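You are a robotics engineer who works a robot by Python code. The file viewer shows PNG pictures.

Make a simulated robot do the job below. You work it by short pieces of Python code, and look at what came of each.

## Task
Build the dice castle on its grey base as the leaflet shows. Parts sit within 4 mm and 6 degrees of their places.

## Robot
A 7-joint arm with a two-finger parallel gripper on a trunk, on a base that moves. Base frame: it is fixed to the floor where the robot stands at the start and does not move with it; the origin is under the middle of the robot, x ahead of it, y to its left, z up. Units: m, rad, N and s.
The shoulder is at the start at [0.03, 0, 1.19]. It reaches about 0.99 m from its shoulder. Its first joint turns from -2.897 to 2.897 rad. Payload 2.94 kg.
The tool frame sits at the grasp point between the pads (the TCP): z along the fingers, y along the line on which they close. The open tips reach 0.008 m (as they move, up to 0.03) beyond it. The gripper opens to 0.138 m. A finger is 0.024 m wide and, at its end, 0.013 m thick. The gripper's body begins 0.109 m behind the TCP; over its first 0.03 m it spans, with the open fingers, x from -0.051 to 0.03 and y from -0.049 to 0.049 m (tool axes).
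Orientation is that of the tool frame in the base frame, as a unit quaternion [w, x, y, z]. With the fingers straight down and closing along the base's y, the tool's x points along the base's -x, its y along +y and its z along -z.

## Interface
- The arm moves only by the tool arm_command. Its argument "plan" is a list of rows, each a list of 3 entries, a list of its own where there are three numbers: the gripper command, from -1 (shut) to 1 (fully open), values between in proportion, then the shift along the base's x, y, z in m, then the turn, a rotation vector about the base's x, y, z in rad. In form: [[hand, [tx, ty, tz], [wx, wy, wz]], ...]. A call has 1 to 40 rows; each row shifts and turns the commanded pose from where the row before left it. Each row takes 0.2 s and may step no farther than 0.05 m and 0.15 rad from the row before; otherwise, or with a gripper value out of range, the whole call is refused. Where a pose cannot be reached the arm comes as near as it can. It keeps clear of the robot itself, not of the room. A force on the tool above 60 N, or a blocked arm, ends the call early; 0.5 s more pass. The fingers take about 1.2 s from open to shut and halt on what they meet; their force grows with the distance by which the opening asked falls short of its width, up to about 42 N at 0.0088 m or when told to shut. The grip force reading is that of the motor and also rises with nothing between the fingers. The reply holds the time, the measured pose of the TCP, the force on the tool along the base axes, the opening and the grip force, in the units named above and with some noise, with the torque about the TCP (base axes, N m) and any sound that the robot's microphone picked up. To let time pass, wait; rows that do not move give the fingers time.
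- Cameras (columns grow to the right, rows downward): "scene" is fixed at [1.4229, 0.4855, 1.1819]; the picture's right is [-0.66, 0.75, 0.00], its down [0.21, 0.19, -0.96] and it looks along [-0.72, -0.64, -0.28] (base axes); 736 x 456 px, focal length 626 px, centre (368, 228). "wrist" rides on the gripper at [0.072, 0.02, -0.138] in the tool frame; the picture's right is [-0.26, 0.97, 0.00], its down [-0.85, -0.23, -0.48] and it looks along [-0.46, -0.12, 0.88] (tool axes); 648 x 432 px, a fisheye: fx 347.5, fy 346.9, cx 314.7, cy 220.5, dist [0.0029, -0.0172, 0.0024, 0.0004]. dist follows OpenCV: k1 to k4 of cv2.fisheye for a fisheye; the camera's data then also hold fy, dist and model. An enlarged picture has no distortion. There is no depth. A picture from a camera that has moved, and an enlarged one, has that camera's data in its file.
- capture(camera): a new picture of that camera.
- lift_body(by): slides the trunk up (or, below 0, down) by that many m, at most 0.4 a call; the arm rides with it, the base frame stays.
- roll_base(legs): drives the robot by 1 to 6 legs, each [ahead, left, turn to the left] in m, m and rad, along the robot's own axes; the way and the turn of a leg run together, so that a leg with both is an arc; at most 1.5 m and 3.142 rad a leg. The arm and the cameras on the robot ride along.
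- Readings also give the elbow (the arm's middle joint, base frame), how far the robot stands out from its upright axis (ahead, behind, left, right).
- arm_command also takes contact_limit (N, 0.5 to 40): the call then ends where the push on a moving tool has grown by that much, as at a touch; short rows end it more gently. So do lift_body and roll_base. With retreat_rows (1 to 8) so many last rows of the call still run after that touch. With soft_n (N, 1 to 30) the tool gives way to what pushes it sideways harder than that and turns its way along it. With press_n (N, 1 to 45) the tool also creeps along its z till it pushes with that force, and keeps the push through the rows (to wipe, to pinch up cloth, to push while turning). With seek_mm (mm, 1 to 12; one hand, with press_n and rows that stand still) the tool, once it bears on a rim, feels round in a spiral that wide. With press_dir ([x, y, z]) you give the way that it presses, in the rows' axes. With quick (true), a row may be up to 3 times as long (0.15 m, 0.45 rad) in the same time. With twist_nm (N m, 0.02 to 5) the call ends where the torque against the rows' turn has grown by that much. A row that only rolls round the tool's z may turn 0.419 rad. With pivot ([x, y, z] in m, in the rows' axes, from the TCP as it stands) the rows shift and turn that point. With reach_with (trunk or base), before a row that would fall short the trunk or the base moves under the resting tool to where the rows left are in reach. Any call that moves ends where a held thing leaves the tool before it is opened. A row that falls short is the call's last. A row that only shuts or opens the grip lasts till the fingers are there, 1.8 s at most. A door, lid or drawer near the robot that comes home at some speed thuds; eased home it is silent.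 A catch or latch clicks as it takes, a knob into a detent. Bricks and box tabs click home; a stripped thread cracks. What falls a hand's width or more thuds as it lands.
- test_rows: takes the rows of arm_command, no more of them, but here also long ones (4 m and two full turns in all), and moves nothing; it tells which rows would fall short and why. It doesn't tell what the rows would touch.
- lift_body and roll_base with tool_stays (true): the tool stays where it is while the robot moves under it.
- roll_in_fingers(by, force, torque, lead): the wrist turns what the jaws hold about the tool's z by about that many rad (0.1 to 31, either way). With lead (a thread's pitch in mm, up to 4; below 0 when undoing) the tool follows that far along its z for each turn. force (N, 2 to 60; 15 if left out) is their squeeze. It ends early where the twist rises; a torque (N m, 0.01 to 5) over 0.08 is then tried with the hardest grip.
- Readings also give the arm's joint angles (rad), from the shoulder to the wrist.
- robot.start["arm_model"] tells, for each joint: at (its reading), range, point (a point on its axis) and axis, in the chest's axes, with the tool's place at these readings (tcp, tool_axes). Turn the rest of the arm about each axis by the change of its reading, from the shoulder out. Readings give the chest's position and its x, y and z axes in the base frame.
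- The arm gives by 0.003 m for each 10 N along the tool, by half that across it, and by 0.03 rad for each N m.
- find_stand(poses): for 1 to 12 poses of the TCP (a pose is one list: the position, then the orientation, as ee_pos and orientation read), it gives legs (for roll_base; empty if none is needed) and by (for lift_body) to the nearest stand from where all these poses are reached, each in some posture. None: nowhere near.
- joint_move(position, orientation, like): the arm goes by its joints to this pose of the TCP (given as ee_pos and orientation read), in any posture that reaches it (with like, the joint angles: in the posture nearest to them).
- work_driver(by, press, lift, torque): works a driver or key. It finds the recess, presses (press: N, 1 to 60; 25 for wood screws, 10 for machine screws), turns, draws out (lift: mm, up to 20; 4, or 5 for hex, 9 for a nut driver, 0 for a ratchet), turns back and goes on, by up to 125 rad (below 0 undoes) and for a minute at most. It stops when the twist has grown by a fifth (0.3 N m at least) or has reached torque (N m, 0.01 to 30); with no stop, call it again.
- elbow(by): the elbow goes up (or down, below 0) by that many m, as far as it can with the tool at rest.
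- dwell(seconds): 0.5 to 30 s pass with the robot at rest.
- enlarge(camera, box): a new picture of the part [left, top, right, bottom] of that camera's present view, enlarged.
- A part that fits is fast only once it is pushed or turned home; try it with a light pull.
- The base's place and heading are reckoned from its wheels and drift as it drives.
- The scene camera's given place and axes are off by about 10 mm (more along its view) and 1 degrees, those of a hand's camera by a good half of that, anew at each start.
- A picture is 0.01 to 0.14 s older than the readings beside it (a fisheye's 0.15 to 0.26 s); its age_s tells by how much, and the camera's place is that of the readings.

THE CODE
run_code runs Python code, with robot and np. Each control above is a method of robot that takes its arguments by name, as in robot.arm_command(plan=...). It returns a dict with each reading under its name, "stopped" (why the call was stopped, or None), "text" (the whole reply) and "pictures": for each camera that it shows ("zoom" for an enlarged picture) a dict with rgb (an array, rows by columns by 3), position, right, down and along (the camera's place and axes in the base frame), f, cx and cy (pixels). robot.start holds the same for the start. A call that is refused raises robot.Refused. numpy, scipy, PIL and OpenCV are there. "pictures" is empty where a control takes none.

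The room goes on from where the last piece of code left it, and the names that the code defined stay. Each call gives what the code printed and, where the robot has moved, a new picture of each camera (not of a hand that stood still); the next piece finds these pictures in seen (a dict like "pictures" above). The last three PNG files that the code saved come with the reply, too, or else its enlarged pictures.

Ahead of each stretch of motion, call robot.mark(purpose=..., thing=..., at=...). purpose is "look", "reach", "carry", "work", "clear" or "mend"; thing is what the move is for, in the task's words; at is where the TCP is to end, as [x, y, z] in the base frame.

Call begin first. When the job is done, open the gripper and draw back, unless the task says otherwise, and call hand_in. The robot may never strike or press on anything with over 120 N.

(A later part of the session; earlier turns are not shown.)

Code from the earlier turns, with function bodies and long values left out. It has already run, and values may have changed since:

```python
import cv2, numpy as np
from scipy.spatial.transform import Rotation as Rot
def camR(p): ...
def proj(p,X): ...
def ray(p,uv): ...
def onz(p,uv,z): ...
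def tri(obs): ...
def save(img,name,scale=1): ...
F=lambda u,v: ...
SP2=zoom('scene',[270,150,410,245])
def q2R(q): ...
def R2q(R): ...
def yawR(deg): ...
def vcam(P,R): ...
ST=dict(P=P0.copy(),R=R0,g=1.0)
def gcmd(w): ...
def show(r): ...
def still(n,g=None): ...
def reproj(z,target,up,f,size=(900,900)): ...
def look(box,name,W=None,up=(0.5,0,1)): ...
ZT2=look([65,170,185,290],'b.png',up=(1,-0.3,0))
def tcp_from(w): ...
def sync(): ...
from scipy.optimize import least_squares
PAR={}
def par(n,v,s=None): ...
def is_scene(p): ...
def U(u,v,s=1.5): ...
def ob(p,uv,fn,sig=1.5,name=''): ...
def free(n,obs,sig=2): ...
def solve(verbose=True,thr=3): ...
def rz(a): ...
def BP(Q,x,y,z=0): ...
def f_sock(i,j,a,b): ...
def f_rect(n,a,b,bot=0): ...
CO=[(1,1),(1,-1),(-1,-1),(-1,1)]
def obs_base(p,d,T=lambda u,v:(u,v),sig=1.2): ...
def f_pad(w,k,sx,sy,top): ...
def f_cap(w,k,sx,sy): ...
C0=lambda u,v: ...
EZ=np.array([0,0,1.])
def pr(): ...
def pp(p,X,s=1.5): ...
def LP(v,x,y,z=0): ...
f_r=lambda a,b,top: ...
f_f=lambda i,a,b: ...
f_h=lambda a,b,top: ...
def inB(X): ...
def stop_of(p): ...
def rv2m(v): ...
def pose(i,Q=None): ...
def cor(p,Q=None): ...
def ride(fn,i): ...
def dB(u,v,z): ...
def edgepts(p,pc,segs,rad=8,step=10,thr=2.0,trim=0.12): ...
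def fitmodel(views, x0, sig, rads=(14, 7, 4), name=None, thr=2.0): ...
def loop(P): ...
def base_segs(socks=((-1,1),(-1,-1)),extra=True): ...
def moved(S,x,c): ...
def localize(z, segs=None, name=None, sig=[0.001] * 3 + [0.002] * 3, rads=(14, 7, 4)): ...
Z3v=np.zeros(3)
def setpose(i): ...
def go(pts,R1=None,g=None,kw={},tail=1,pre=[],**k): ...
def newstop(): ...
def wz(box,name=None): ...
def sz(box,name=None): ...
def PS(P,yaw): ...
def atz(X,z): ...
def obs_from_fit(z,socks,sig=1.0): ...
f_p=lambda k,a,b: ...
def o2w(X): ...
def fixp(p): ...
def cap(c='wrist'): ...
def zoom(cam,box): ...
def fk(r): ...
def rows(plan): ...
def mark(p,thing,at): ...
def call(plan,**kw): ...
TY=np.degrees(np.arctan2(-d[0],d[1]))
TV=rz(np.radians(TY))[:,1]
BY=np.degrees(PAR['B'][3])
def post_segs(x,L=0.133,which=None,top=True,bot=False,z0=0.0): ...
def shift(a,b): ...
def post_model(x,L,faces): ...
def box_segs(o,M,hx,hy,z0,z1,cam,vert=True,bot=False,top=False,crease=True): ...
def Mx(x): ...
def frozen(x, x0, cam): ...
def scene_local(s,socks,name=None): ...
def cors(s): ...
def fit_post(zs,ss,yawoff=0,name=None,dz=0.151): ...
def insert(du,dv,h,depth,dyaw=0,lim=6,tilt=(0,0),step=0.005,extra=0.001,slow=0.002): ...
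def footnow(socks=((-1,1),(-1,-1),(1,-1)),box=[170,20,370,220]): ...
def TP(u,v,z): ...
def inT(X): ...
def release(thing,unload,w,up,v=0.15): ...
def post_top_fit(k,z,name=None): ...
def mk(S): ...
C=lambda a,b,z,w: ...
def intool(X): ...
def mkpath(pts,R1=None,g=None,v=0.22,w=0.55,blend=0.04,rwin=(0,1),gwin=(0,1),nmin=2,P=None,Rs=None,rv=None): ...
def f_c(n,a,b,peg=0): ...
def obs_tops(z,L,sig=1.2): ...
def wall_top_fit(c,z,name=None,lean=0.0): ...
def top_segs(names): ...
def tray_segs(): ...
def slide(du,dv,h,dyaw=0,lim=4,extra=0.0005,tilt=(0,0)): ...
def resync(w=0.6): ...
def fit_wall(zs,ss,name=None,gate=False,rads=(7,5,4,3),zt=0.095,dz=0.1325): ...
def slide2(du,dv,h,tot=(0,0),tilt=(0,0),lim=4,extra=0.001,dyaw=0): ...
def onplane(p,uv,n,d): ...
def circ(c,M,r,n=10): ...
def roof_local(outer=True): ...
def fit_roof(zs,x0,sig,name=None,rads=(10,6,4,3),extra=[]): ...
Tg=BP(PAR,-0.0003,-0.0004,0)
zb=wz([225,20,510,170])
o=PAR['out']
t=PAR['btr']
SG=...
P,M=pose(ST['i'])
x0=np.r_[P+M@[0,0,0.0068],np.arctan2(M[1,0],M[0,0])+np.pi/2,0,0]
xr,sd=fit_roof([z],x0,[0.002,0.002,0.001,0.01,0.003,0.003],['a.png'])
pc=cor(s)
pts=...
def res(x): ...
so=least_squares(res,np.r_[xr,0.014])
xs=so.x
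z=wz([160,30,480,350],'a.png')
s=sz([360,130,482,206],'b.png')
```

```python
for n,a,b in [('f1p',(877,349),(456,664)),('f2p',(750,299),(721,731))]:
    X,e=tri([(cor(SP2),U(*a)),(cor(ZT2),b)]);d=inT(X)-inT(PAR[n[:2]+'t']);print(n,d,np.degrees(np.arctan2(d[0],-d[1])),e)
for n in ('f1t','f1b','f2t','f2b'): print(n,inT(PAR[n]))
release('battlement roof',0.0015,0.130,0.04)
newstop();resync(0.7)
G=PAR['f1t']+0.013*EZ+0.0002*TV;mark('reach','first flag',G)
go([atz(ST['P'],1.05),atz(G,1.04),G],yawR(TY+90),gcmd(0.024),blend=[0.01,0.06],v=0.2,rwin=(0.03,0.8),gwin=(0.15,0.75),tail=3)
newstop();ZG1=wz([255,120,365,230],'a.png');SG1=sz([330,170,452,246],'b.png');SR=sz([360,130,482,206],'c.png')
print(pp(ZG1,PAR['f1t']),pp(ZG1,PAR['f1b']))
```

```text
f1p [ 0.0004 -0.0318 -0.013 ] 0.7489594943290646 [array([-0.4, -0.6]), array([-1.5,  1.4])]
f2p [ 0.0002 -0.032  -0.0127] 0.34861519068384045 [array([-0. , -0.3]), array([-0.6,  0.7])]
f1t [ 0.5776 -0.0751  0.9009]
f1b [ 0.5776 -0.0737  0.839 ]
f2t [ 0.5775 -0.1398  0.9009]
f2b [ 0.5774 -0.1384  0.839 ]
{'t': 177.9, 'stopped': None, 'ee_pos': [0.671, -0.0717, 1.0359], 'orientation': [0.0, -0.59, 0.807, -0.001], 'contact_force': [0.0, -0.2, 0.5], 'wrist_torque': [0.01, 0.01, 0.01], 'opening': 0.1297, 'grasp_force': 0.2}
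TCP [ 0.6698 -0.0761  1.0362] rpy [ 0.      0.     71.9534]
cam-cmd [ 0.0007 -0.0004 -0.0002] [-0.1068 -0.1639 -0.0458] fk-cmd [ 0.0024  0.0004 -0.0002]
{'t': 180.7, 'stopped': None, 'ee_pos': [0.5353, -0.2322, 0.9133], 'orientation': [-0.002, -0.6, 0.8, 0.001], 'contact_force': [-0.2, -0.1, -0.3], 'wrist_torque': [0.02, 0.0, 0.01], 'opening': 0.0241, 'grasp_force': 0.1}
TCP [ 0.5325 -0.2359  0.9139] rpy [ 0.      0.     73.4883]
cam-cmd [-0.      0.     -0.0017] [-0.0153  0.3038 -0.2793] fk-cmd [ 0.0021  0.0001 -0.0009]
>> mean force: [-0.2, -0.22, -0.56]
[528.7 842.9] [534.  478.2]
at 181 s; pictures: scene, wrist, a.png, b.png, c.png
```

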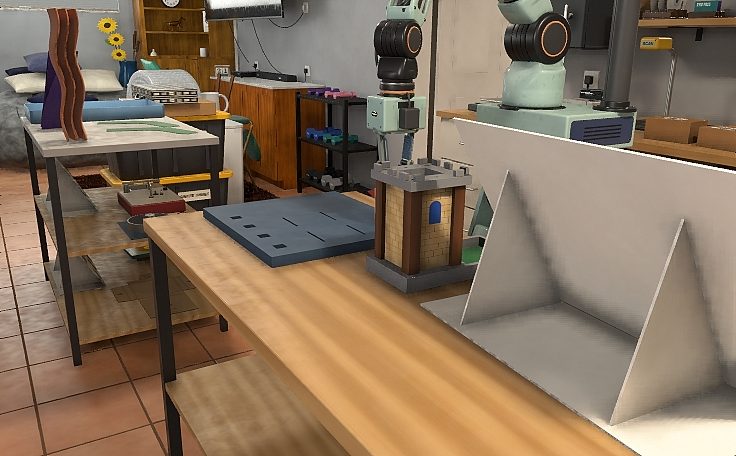

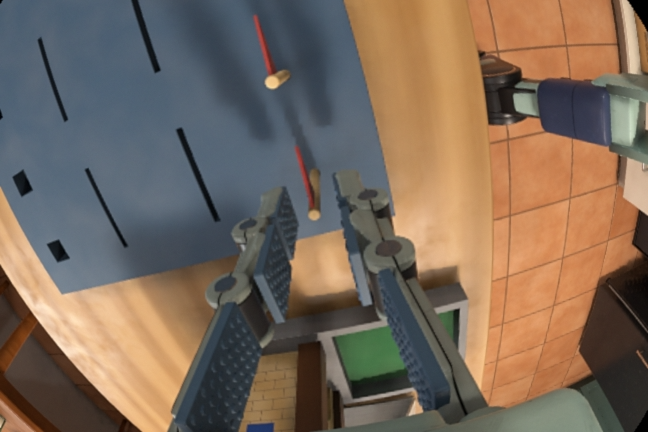

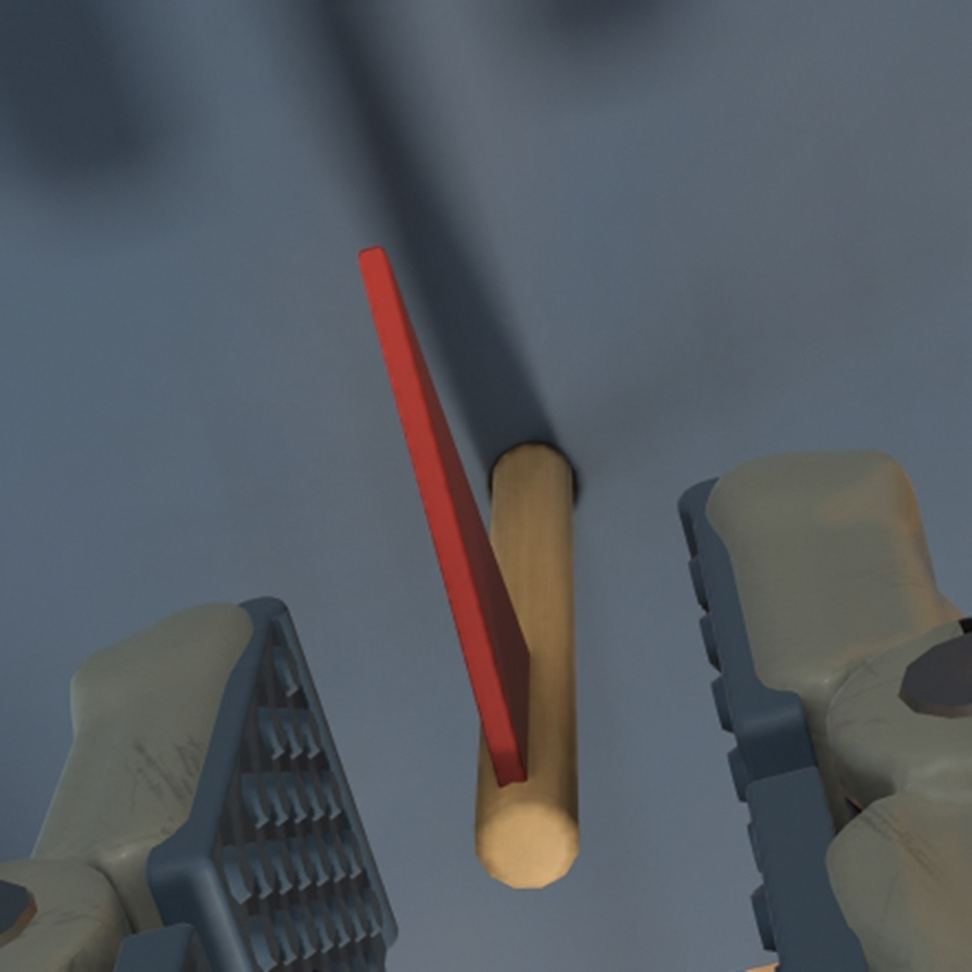

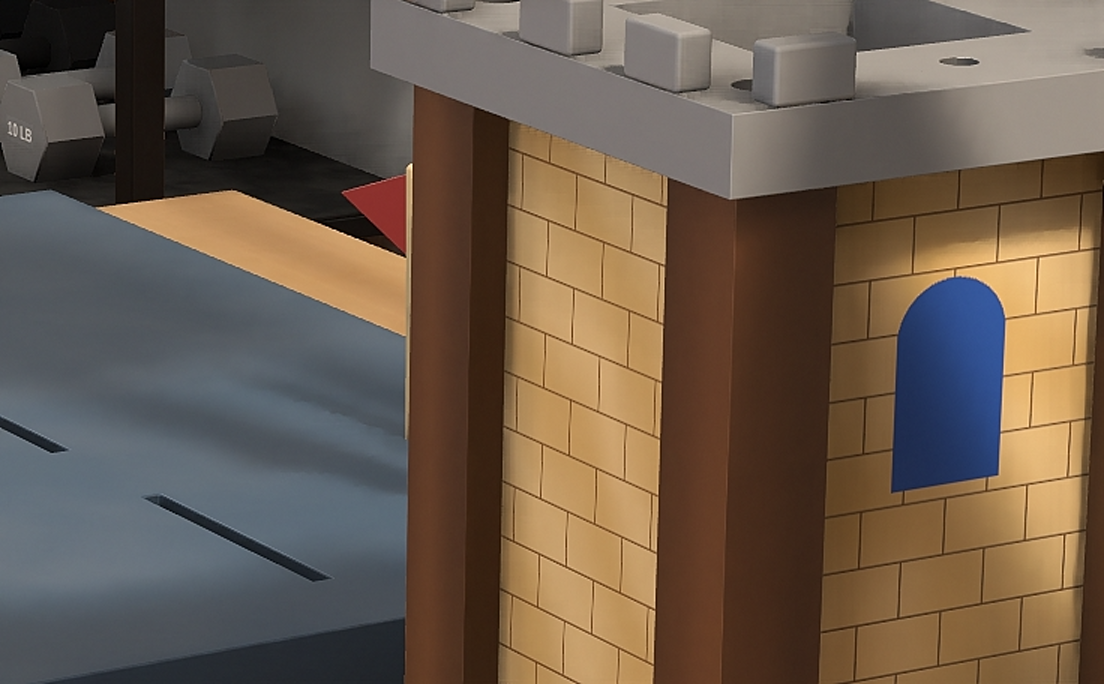

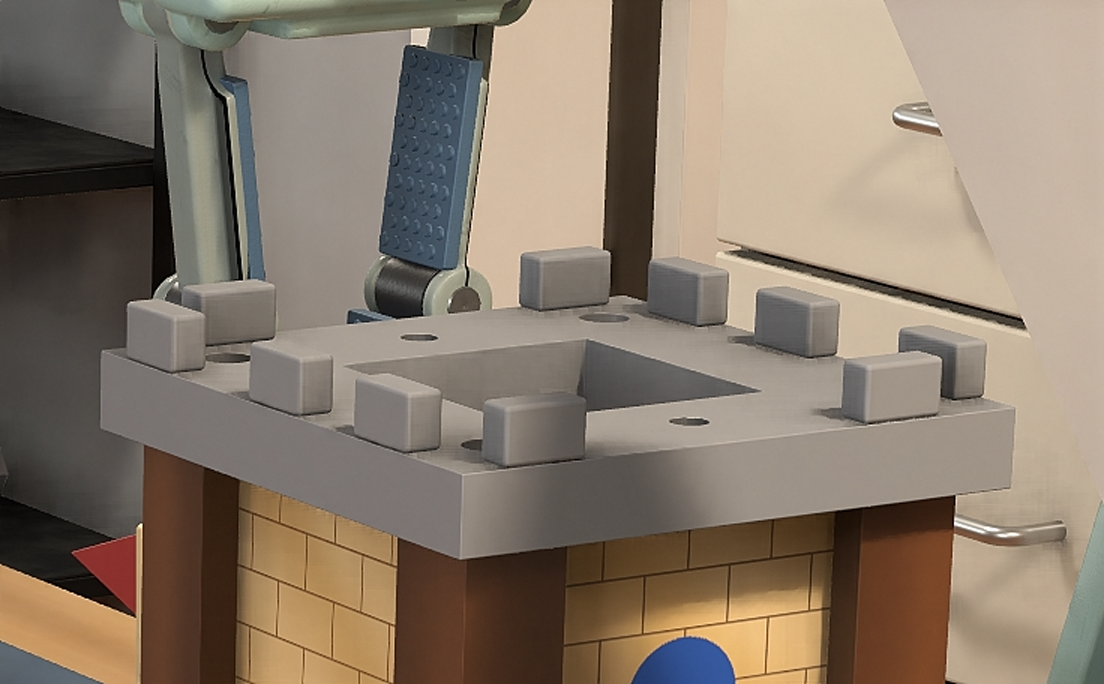

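```python
pc=cor(SR);pts=[((1,1,0),(463,475)),((1,1,-1),(461,559)),((-1,1,0),(1015,408)),((-1,1,-1),(1011,488)),((1,-1,0),(101,351)),((1,-1,-1),(101,428))]
xr=np.r_[BP(PAR,0,0,0.144),PAR['B'][3],0,0];so=least_squares(res,np.r_[xr,0.014]);xs=so.x;print('roof',inB(xs)*1000,np.degrees(xs[3])-BY,np.degrees(xs[4:6]),xs[6],np.abs(so.fun).max());XROOF=xs[:6].copy()
call([[gcmd(0.014),Z3v,Z3v],[gcmd(0.009),Z3v,Z3v]]+still(3,gcmd(0.0005)))
assert 0.004<ST['r']['opening']<0.007
newstop();ZG1b=wz([255,120,365,230],'c.png')
P=ST['P'].copy();Tg=BP(PAR,0,0.04,0);mark('carry','first flag',atz(Tg,1.064))
RFL=Rot.from_rotvec(dB(np.radians(-1.3),0,0))*yawR(BY+90-0.5)
go([atz(P,1.11),atz(Tg,1.11),atz(Tg,1.085)],RFL,blend=[0.07,0.02],v=0.18,rwin=(0.15,0.8),tail=3)
newstop();za=wz([255,120,365,230],'a.png');zb=wz([190,15,400,225],'b.png');s=sz([380,115,502,191],'c.png')
```

```text
roof [ -0.7993   0.0651 143.9694] -0.0650692739836245 [-0.0262 -0.012 ] 0.013672461309818989 0.7398379781692332
{'t': 182.7, 'stopped': None, 'ee_pos': [0.5353, -0.2322, 0.9133], 'orientation': [-0.002, -0.6, 0.8, 0.001], 'contact_force': [-0.1, 0.7, 0.3], 'wrist_torque': [-0.02, 0.0, 0.02], 'opening': 0.0061, 'grasp_force': 40.8}
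TCP [ 0.5325 -0.2359  0.9139] rpy [ 0.      0.     73.4883]
cam-cmd [ 0.      0.     -0.0017] [-0.0197  0.2925 -0.2782] fk-cmd [ 0.0021  0.0001 -0.0009]
>> mean force: [-0.1, -0.03, 0.14]
{'t': 186.8, 'stopped': None, 'ee_pos': [0.6832, -0.0327, 1.0858], 'orientation': [-0.013, -0.585, 0.811, -0.002], 'contact_force': [-0.7, -0.7, 0.2], 'wrist_torque': [0.03, -0.05, -0.01], 'opening': 0.0061, 'grasp_force': 40.8}
TCP [ 0.683  -0.0377  1.085 ] rpy [-0.0113  1.3    71.4533]
cam-cmd [-0.0004 -0.0003  0.0001] [ 0.1357  0.5234 -0.1427] fk-cmd [ 0.0016 -0.0001  0.0012]
>> mean force: [0.41, 0.2, -0.41]
at 187 s; pictures: scene, wrist, a.png, b.png, c.png
```

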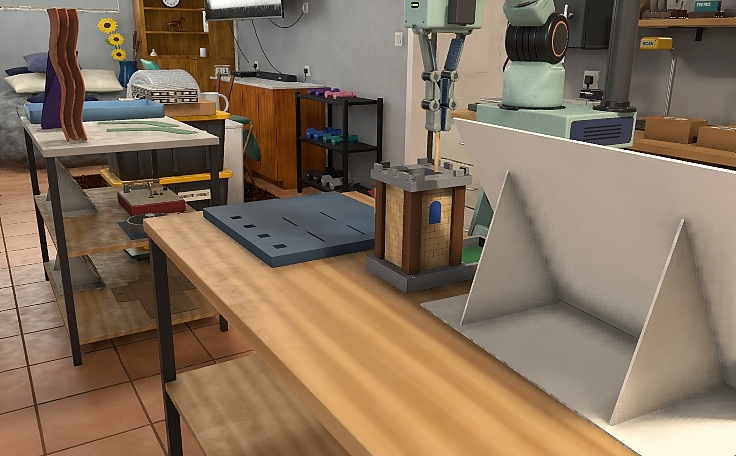

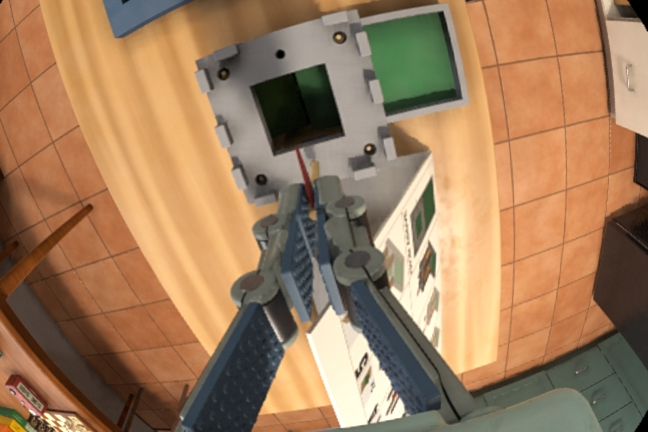

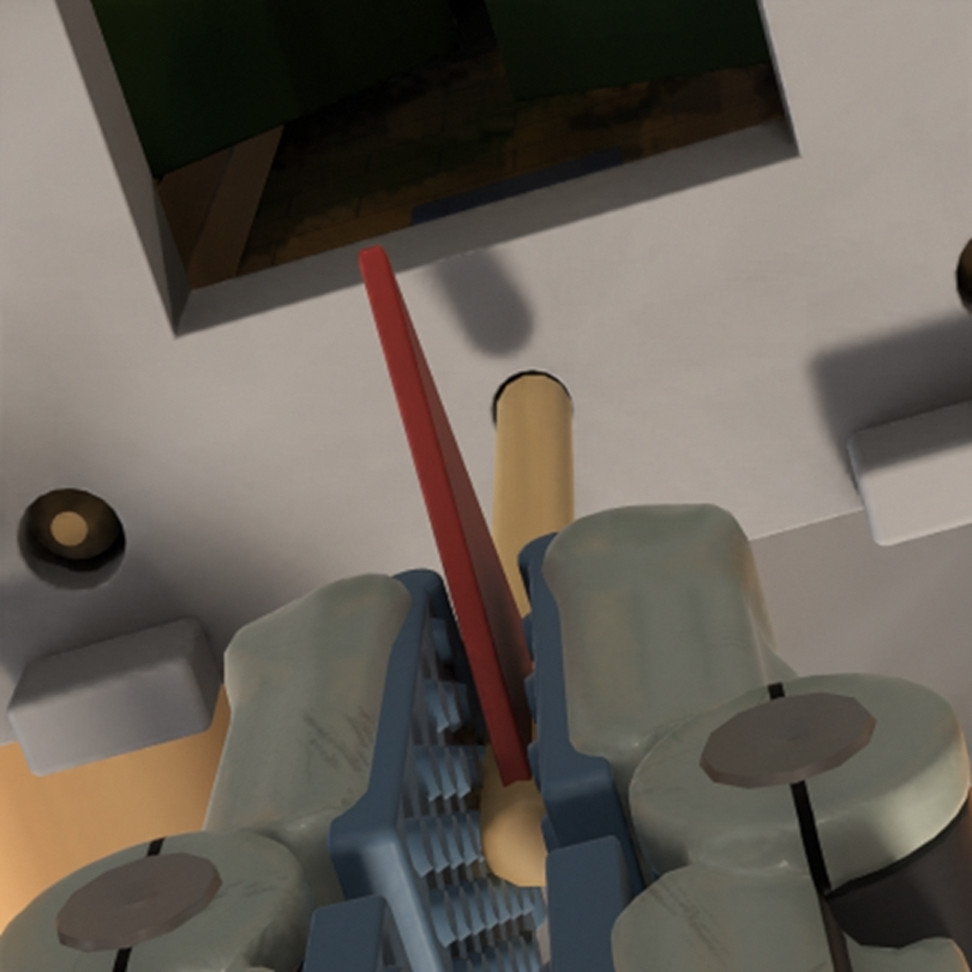

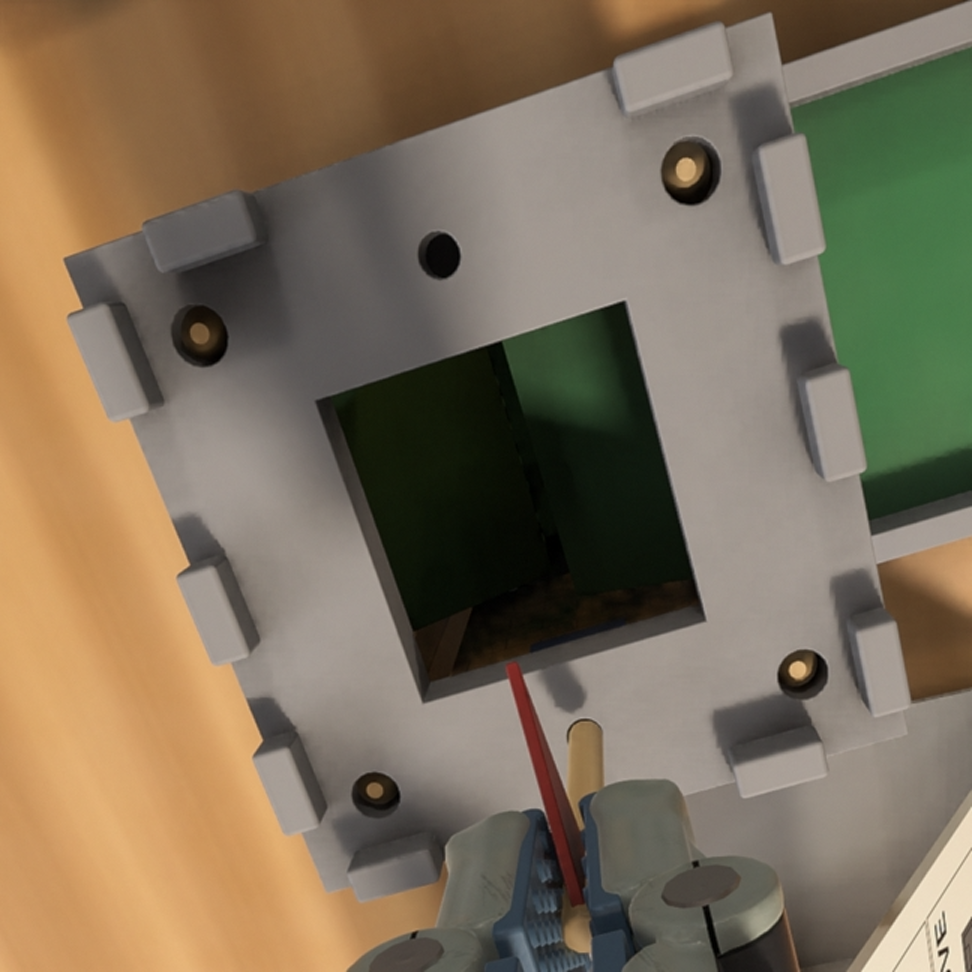

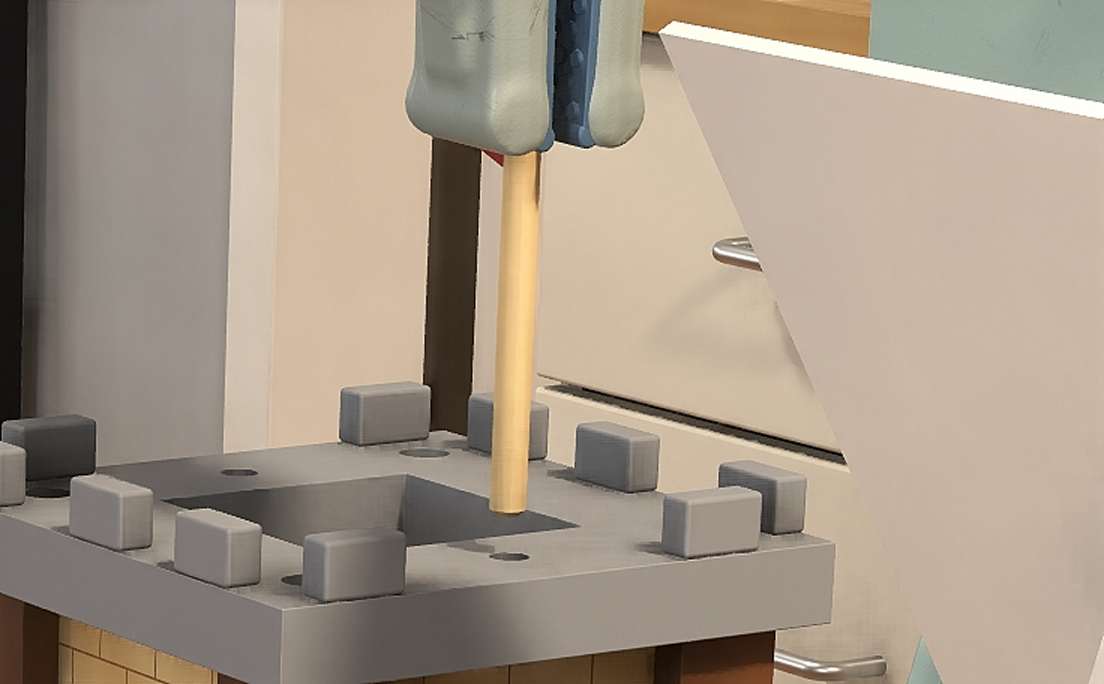

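```python
def RW(L): return np.array(L)@Mx(XROOF).T+XROOF[:3]
def loc_roof(zs,holes,name=None):
    I=np.eye(3);h=PAR['fd'][2];S=loop([np.array([a*h,b*h,0]) for a,b in CO])
    for a,b in CO: S+=circ(np.array([a*.04,b*.04,0]),I,0.0046,10)
    for b in holes: S+=circ(np.array([0,b*.04,0]),I,0.0033,8)
    S+=[(np.array([-0.022,-0.056,0]),np.array([0.022,-0.056,0]))]
    localize(zs,RW(S),name=name,rads=(10,6,4,3))
def fit_pole(za,s,b,name=None,foot=(-0.0014,0,0.088),x0=None,hole_uv=None,rads=(7,5,3,3)):
    P,M=pose(ST['i']);Hc=RW([0,b*0.04,0]);pcw=cor(za);pcs=cor(s)
    if hole_uv is not None:
        d=ray(pcs,U(*hole_uv));pcs['position']=Hc-d*np.linalg.norm(Hc-pcs['position']);print('scene shift',pcs['position']-cor(s)['position'])
    if x0 is None: x0=np.r_[P+M@foot,0,0,0,0.00295]
    def mk(cam,z1):
        def fn(x):
            Mm=Mx(x);c=Mm.T@(cam-x[:3]);a=np.arctan2(c[1],c[0]);r=x[6];E=lambda t,z,rr=r:[rr*np.cos(t),rr*np.sin(t),z]
            S=[(E(a+q*np.pi/2,0.002),E(a+q*np.pi/2,z1)) for q in(1,-1)]
            S+=[(E(a+t,0.0002,r*1.01),E(a+t+0.6,0.0002,r*1.01)) for t in(-0.9,-0.3,0.3)]
            return np.array(S)@Mm.T+x[:3]
        return fn
    x,sd=fitmodel([(za,pcw,mk(pcw['position'],0.02)),(s,pcs,mk(pcs['position'],0.055))],x0,[0.001,0.001,0.002,1e-4,0.01,0.01,0.0001],name=name,rads=rads)
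    e=rz(PAR['B'][3]).T@(x[:3]-Hc);print('foot-hole mm',e*1000,'sd',sd[:3]*1000,'tilt(B)',np.degrees(rz(PAR['B'][3]).T@[x[4],x[5],0]),'r',x[6],'in tool',M.T@(x[:3]-P));return x,e
loc_roof(zb,[-1],['c.png'])
X,err=tri([(cor(za),U(535,409)),(cor(s),U(508,510))]);print(rz(PAR['B'][3]).T@(X-RW([0,0.04,0]))*1000,err)
x,e=fit_pole(za,s,1,['a.png','b.png'],x0=np.r_[X,0,0,0,0.00295],hole_uv=(509,556.5),rads=(3,3,2))
```

```text
edges 244 inl 242 med 0.35
pose err [-0.0009 -0.0003 -0.0006 -0.0001  0.0004 -0.0007] sd [0.0002 0.0002 0.0002 0.0019 0.0019 0.001 ]
[-1.0651 -2.2394  7.4131] [array([ 0.6, -0.1]), array([0.1, 0.1])]
scene shift [ 0.0001 -0.     -0.0001]
edges 59 inl 59 med 0.27
foot-hole mm [-0.9391 -2.4774  6.9583] sd [0.2092 0.2723 1.1036] tilt(B) [0.0247 0.0457 0.    ] r 0.002947327670421902 in tool [-0.0007 -0.0002  0.0892]
at 187 s; pictures: c.png, a.png, b.png
```

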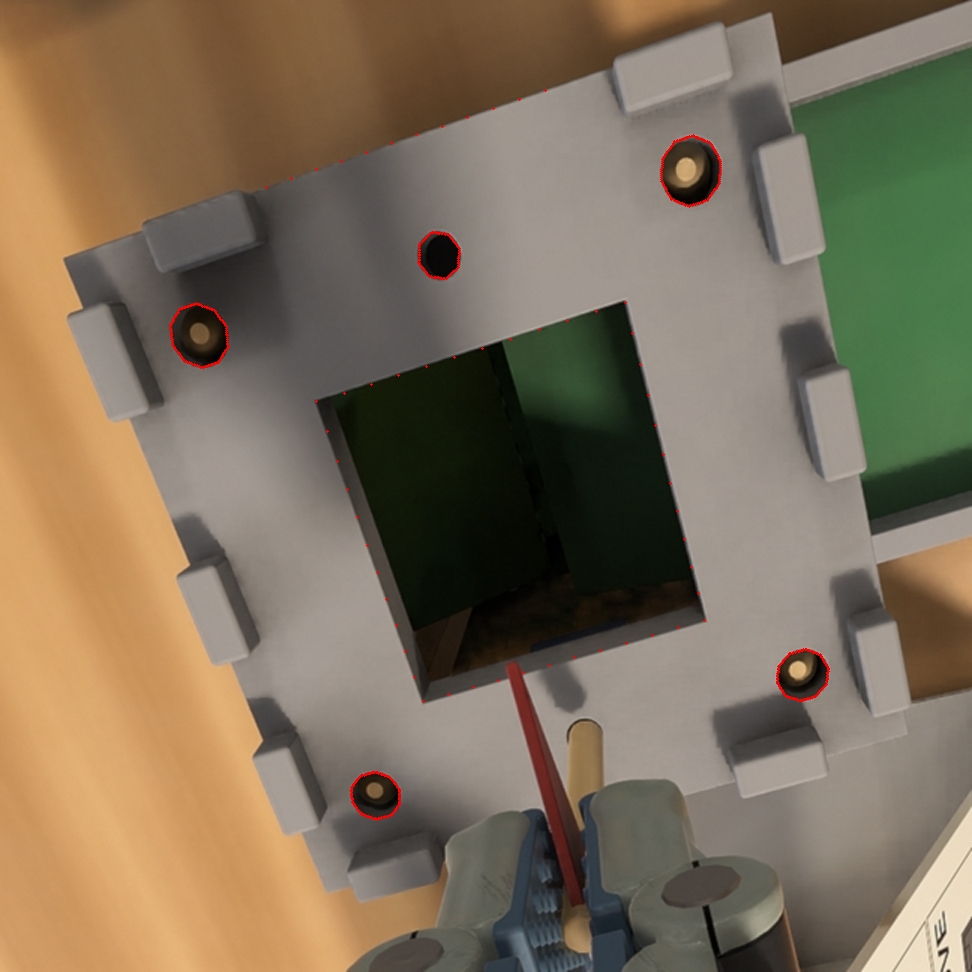

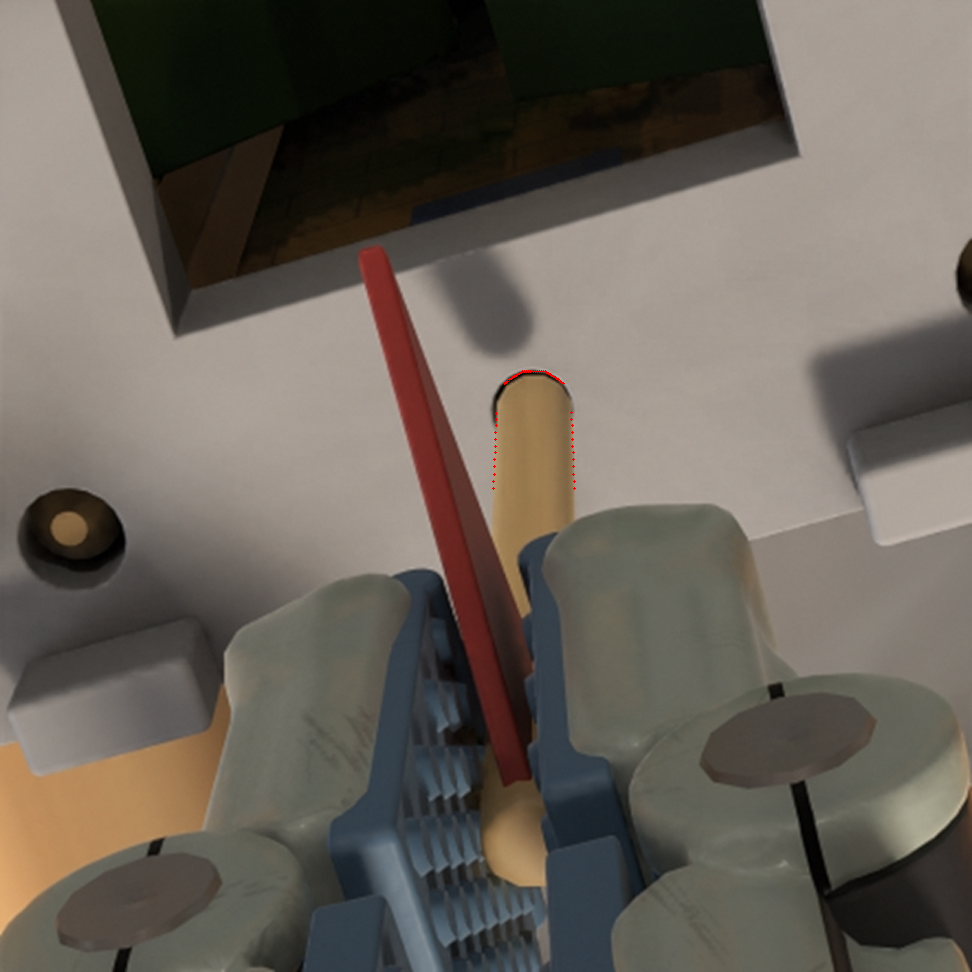

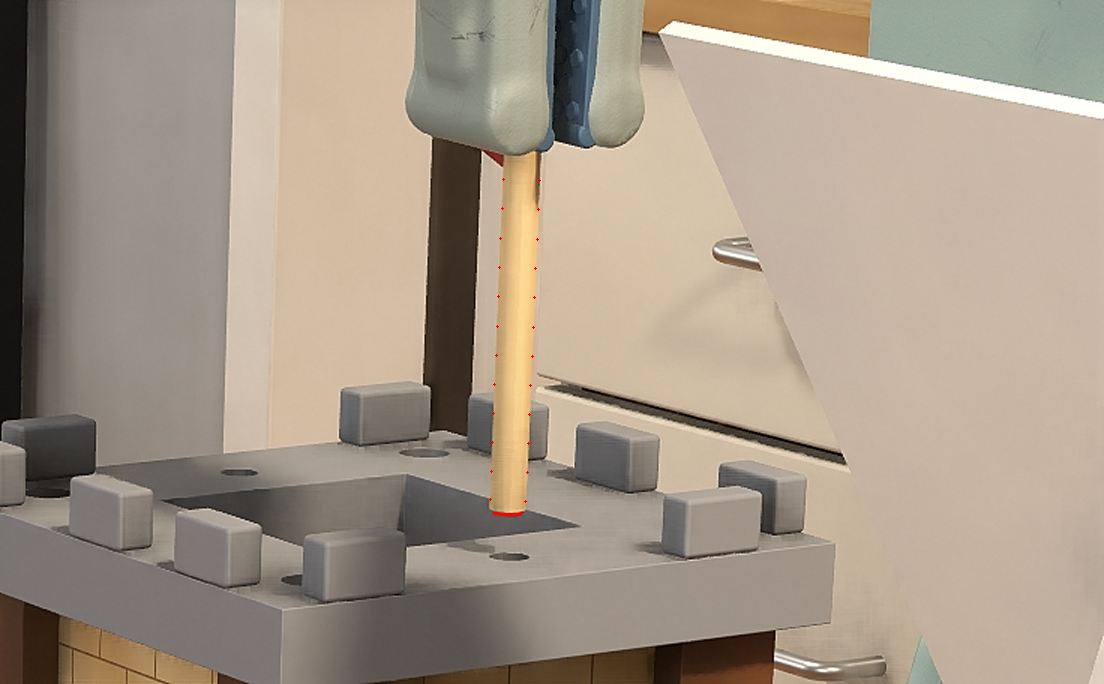

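```python
g=ST['g'];call([[g,dB(0.001,0.0023,-0.003),Z3v],[g,dB(0,0,-0.0022),Z3v]]+still(3))
newstop();za=wz([255,120,365,230]);zb=wz([190,15,400,225]);s=sz([380,115,502,191]);loc_roof(zb,[-1])
zz=wz([295,145,335,185],'a.png');ss=sz([416,160,456,185],'b.png')
P,M=pose(ST['i']);print(rz(PAR['B'][3]).T@(P+M@[-0.0009,-0.0001,0.0888]-RW([0,0.04,0]))*1000)
```

```text
{'t': 187.9, 'stopped': None, 'ee_pos': [0.685, -0.0313, 1.0795], 'orientation': [-0.012, -0.586, 0.81, -0.006], 'contact_force': [0.2, 0.5, 0.5], 'wrist_torque': [0.0, 0.01, -0.01], 'opening': 0.0061, 'grasp_force': 40.9}
TCP [ 0.6847 -0.0359  1.0798] rpy [-0.0113  1.3    71.4533]
cam-cmd [ 0.0005 -0.0009  0.0005] [-0.2293  0.2631 -0.1734] fk-cmd [ 0.0011  0.     -0.0009]
>> mean force: [0.1, 0.2, -0.04]
edges 249 inl 244 med 0.38
pose err [-0.0014  0.0002 -0.0014  0.0001  0.0005 -0.0003] sd [0.0002 0.0002 0.0002 0.0019 0.0019 0.001 ]
[ 0.895  -0.3576  1.7023]
at 188 s; pictures: scene, wrist, a.png, b.png
```

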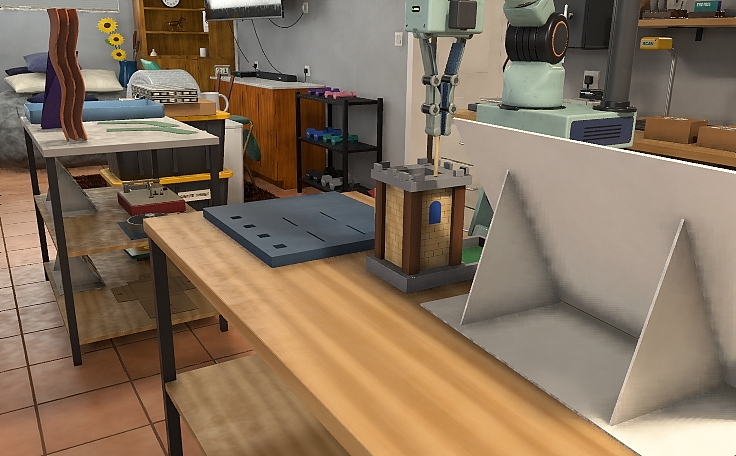

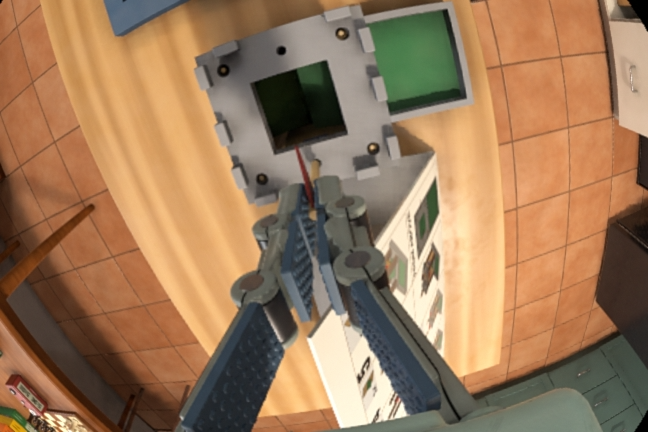

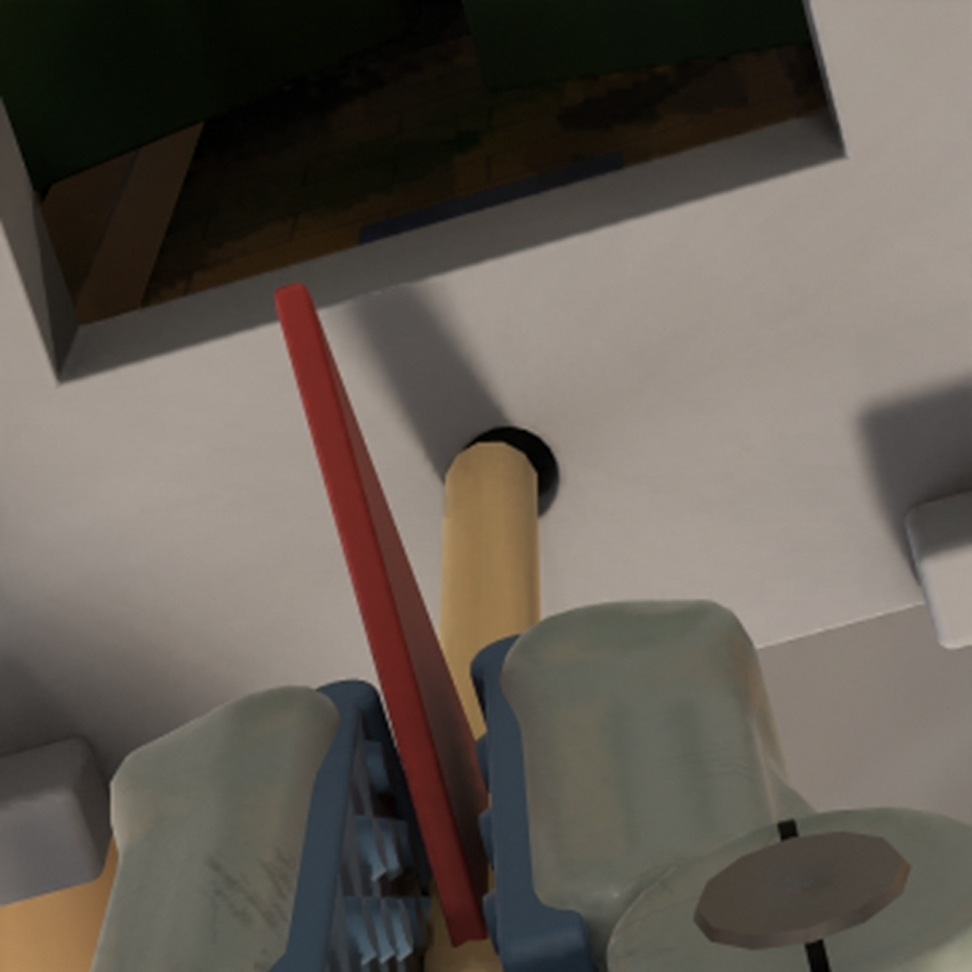

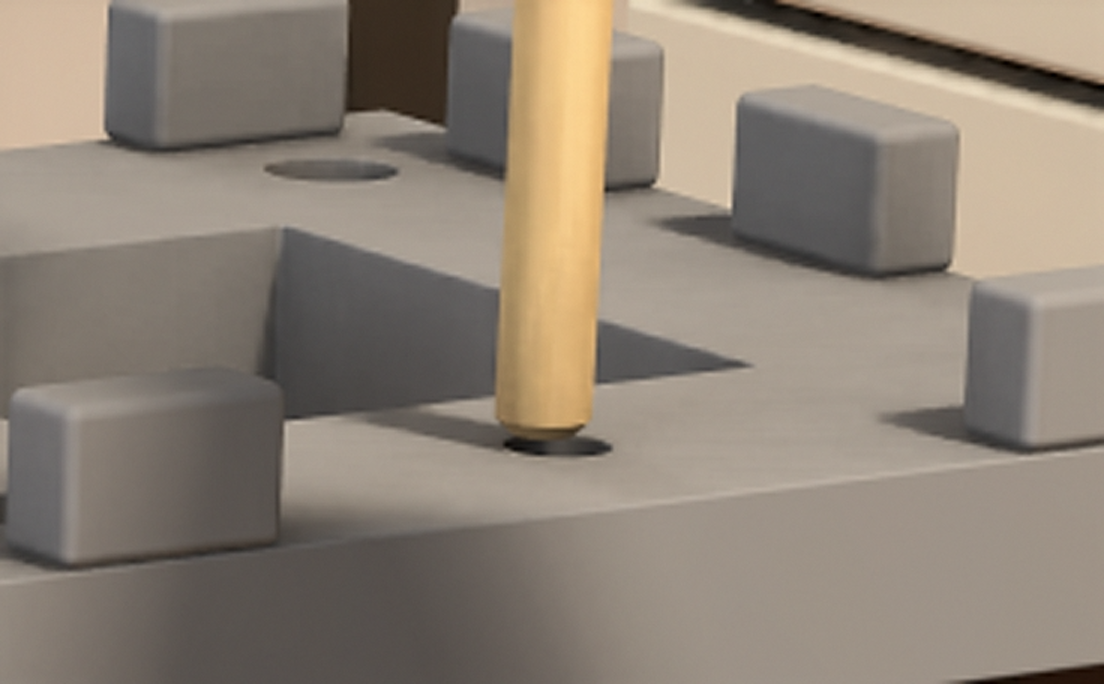

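```python
g=ST['g'];call([[g,dB(-0.0011,0.0001,0),Z3v]]+still(3))
newstop();zb=wz([190,15,400,225]);loc_roof(zb,[-1])
zz=wz([295,145,335,185],'a.png');ss=sz([416,160,456,185],'b.png')
P,M=pose(ST['i']);print(rz(PAR['B'][3]).T@(P+M@[-0.0009,-0.0001,0.0888]-RW([0,0.04,0]))*1000)
```

```text
{'t': 188.8, 'stopped': None, 'ee_pos': [0.6837, -0.0306, 1.0796], 'orientation': [-0.012, -0.586, 0.81, -0.006], 'contact_force': [-0.5, 0.0, 0.2], 'wrist_torque': [0.04, -0.03, -0.01], 'opening': 0.0061, 'grasp_force': 40.5}
TCP [ 0.6836 -0.0354  1.0798] rpy [-0.0113  1.3    71.4533]
cam-cmd [-0.0002 -0.0005  0.0007] [-0.3058  0.1967 -0.1511] fk-cmd [0.0017 0.0008 0.0003]
>> mean force: [-0.26, -0.12, 0.33]
edges 249 inl 245 med 0.38
pose err [-0.0008  0.0005 -0.0014  0.0003  0.0004 -0.0003] sd [0.0002 0.0002 0.0002 0.0019 0.0019 0.001 ]
[-0.2937  0.3514  1.9403]
at 189 s; pictures: scene, wrist, a.png, b.png
```

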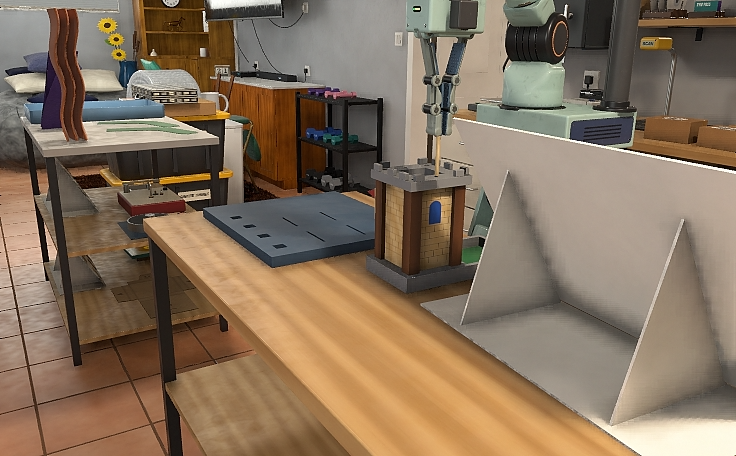

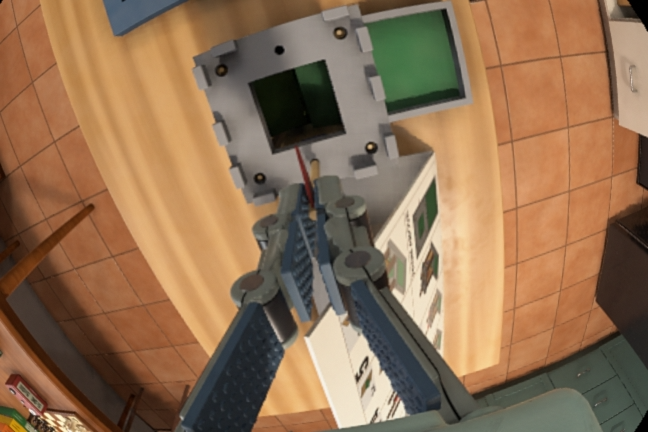

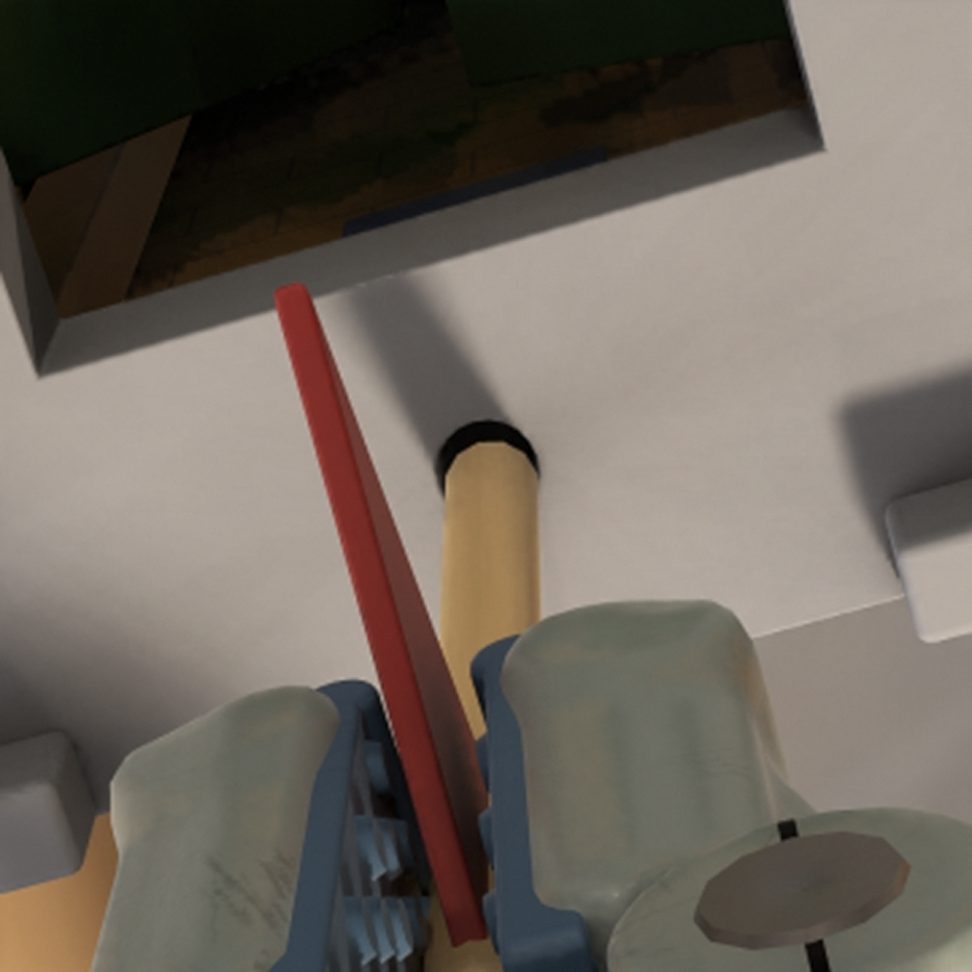

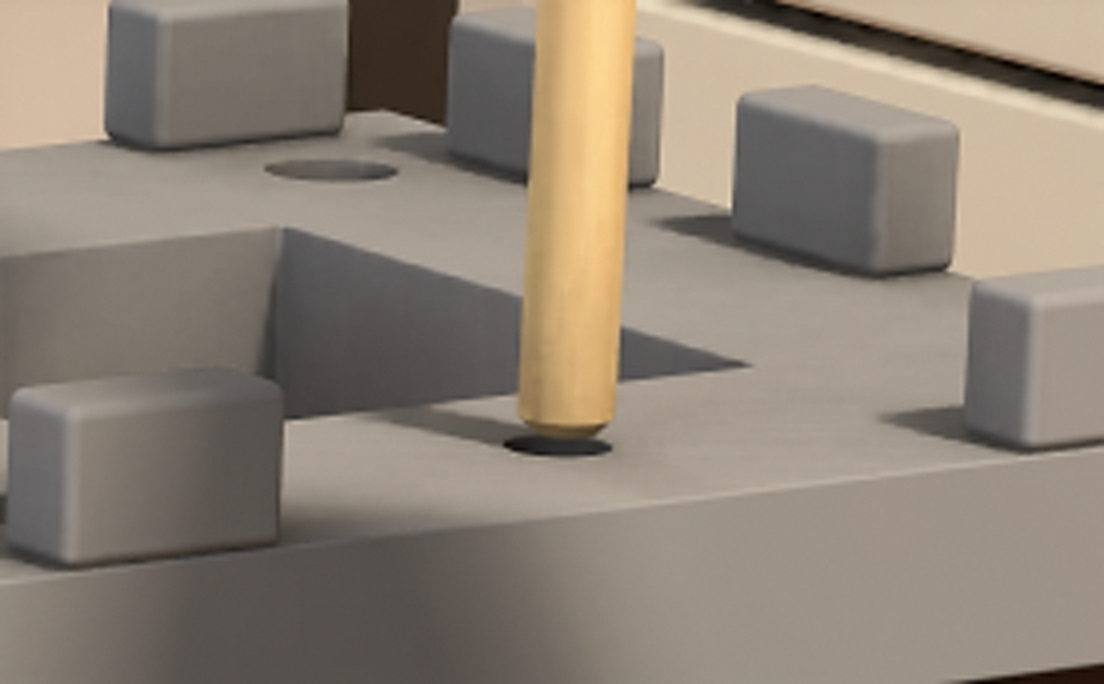

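```python
g=ST['g'];call([[g,dB(0.00015,-0.00055,0),Z3v]]+[[g,dB(0,0,-0.0015),Z3v]]*2+[[g,dB(0,0,-0.0022),Z3v]]*5+still(3),contact_limit=4)
newstop();zb=wz([190,15,400,225]);loc_roof(zb,[-1],['a.png'])
ss=sz([380,115,502,191],'b.png')
P,M=pose(ST['i']);print(rz(PAR['B'][3]).T@(P+M@[-0.0009,-0.0001,0.0895]-RW([0,0.04,0]))*1000)
```

```text
{'t': 191.4, 'stopped': "stopped in row 10: the force on the tool changed by as much as was asked; the commanded pose now lies on the row's line, as far along as the tool got", 'ee_pos': [0.6842, -0.0313, 1.0681], 'orientation': [-0.012, -0.586, 0.81, -0.006], 'contact_force': [0.3, -0.3, 0.9], 'wrist_torque': [-0.01, 0.01, 0.02], 'opening': 0.0061, 'grasp_force': 40.7}
TCP [ 0.6836 -0.036   1.0669] rpy [-0.0113  1.3    71.4533]
cam-cmd [ 0.0016 -0.0012  0.0003] [-0.2575  0.25   -0.2743] fk-cmd [0.0015 0.001  0.0011]
>> mean force: [0.04, -0.05, 3.12]
edges 156 inl 88 med 0.82
pose err [-0.0001  0.     -0.0005 -0.0002 -0.     -0.0006] sd [0.0002 0.0002 0.0003 0.0019 0.0019 0.0014]
[  2.5302  -0.5404 -11.1764]
at 191 s; pictures: scene, wrist, a.png, b.png
```

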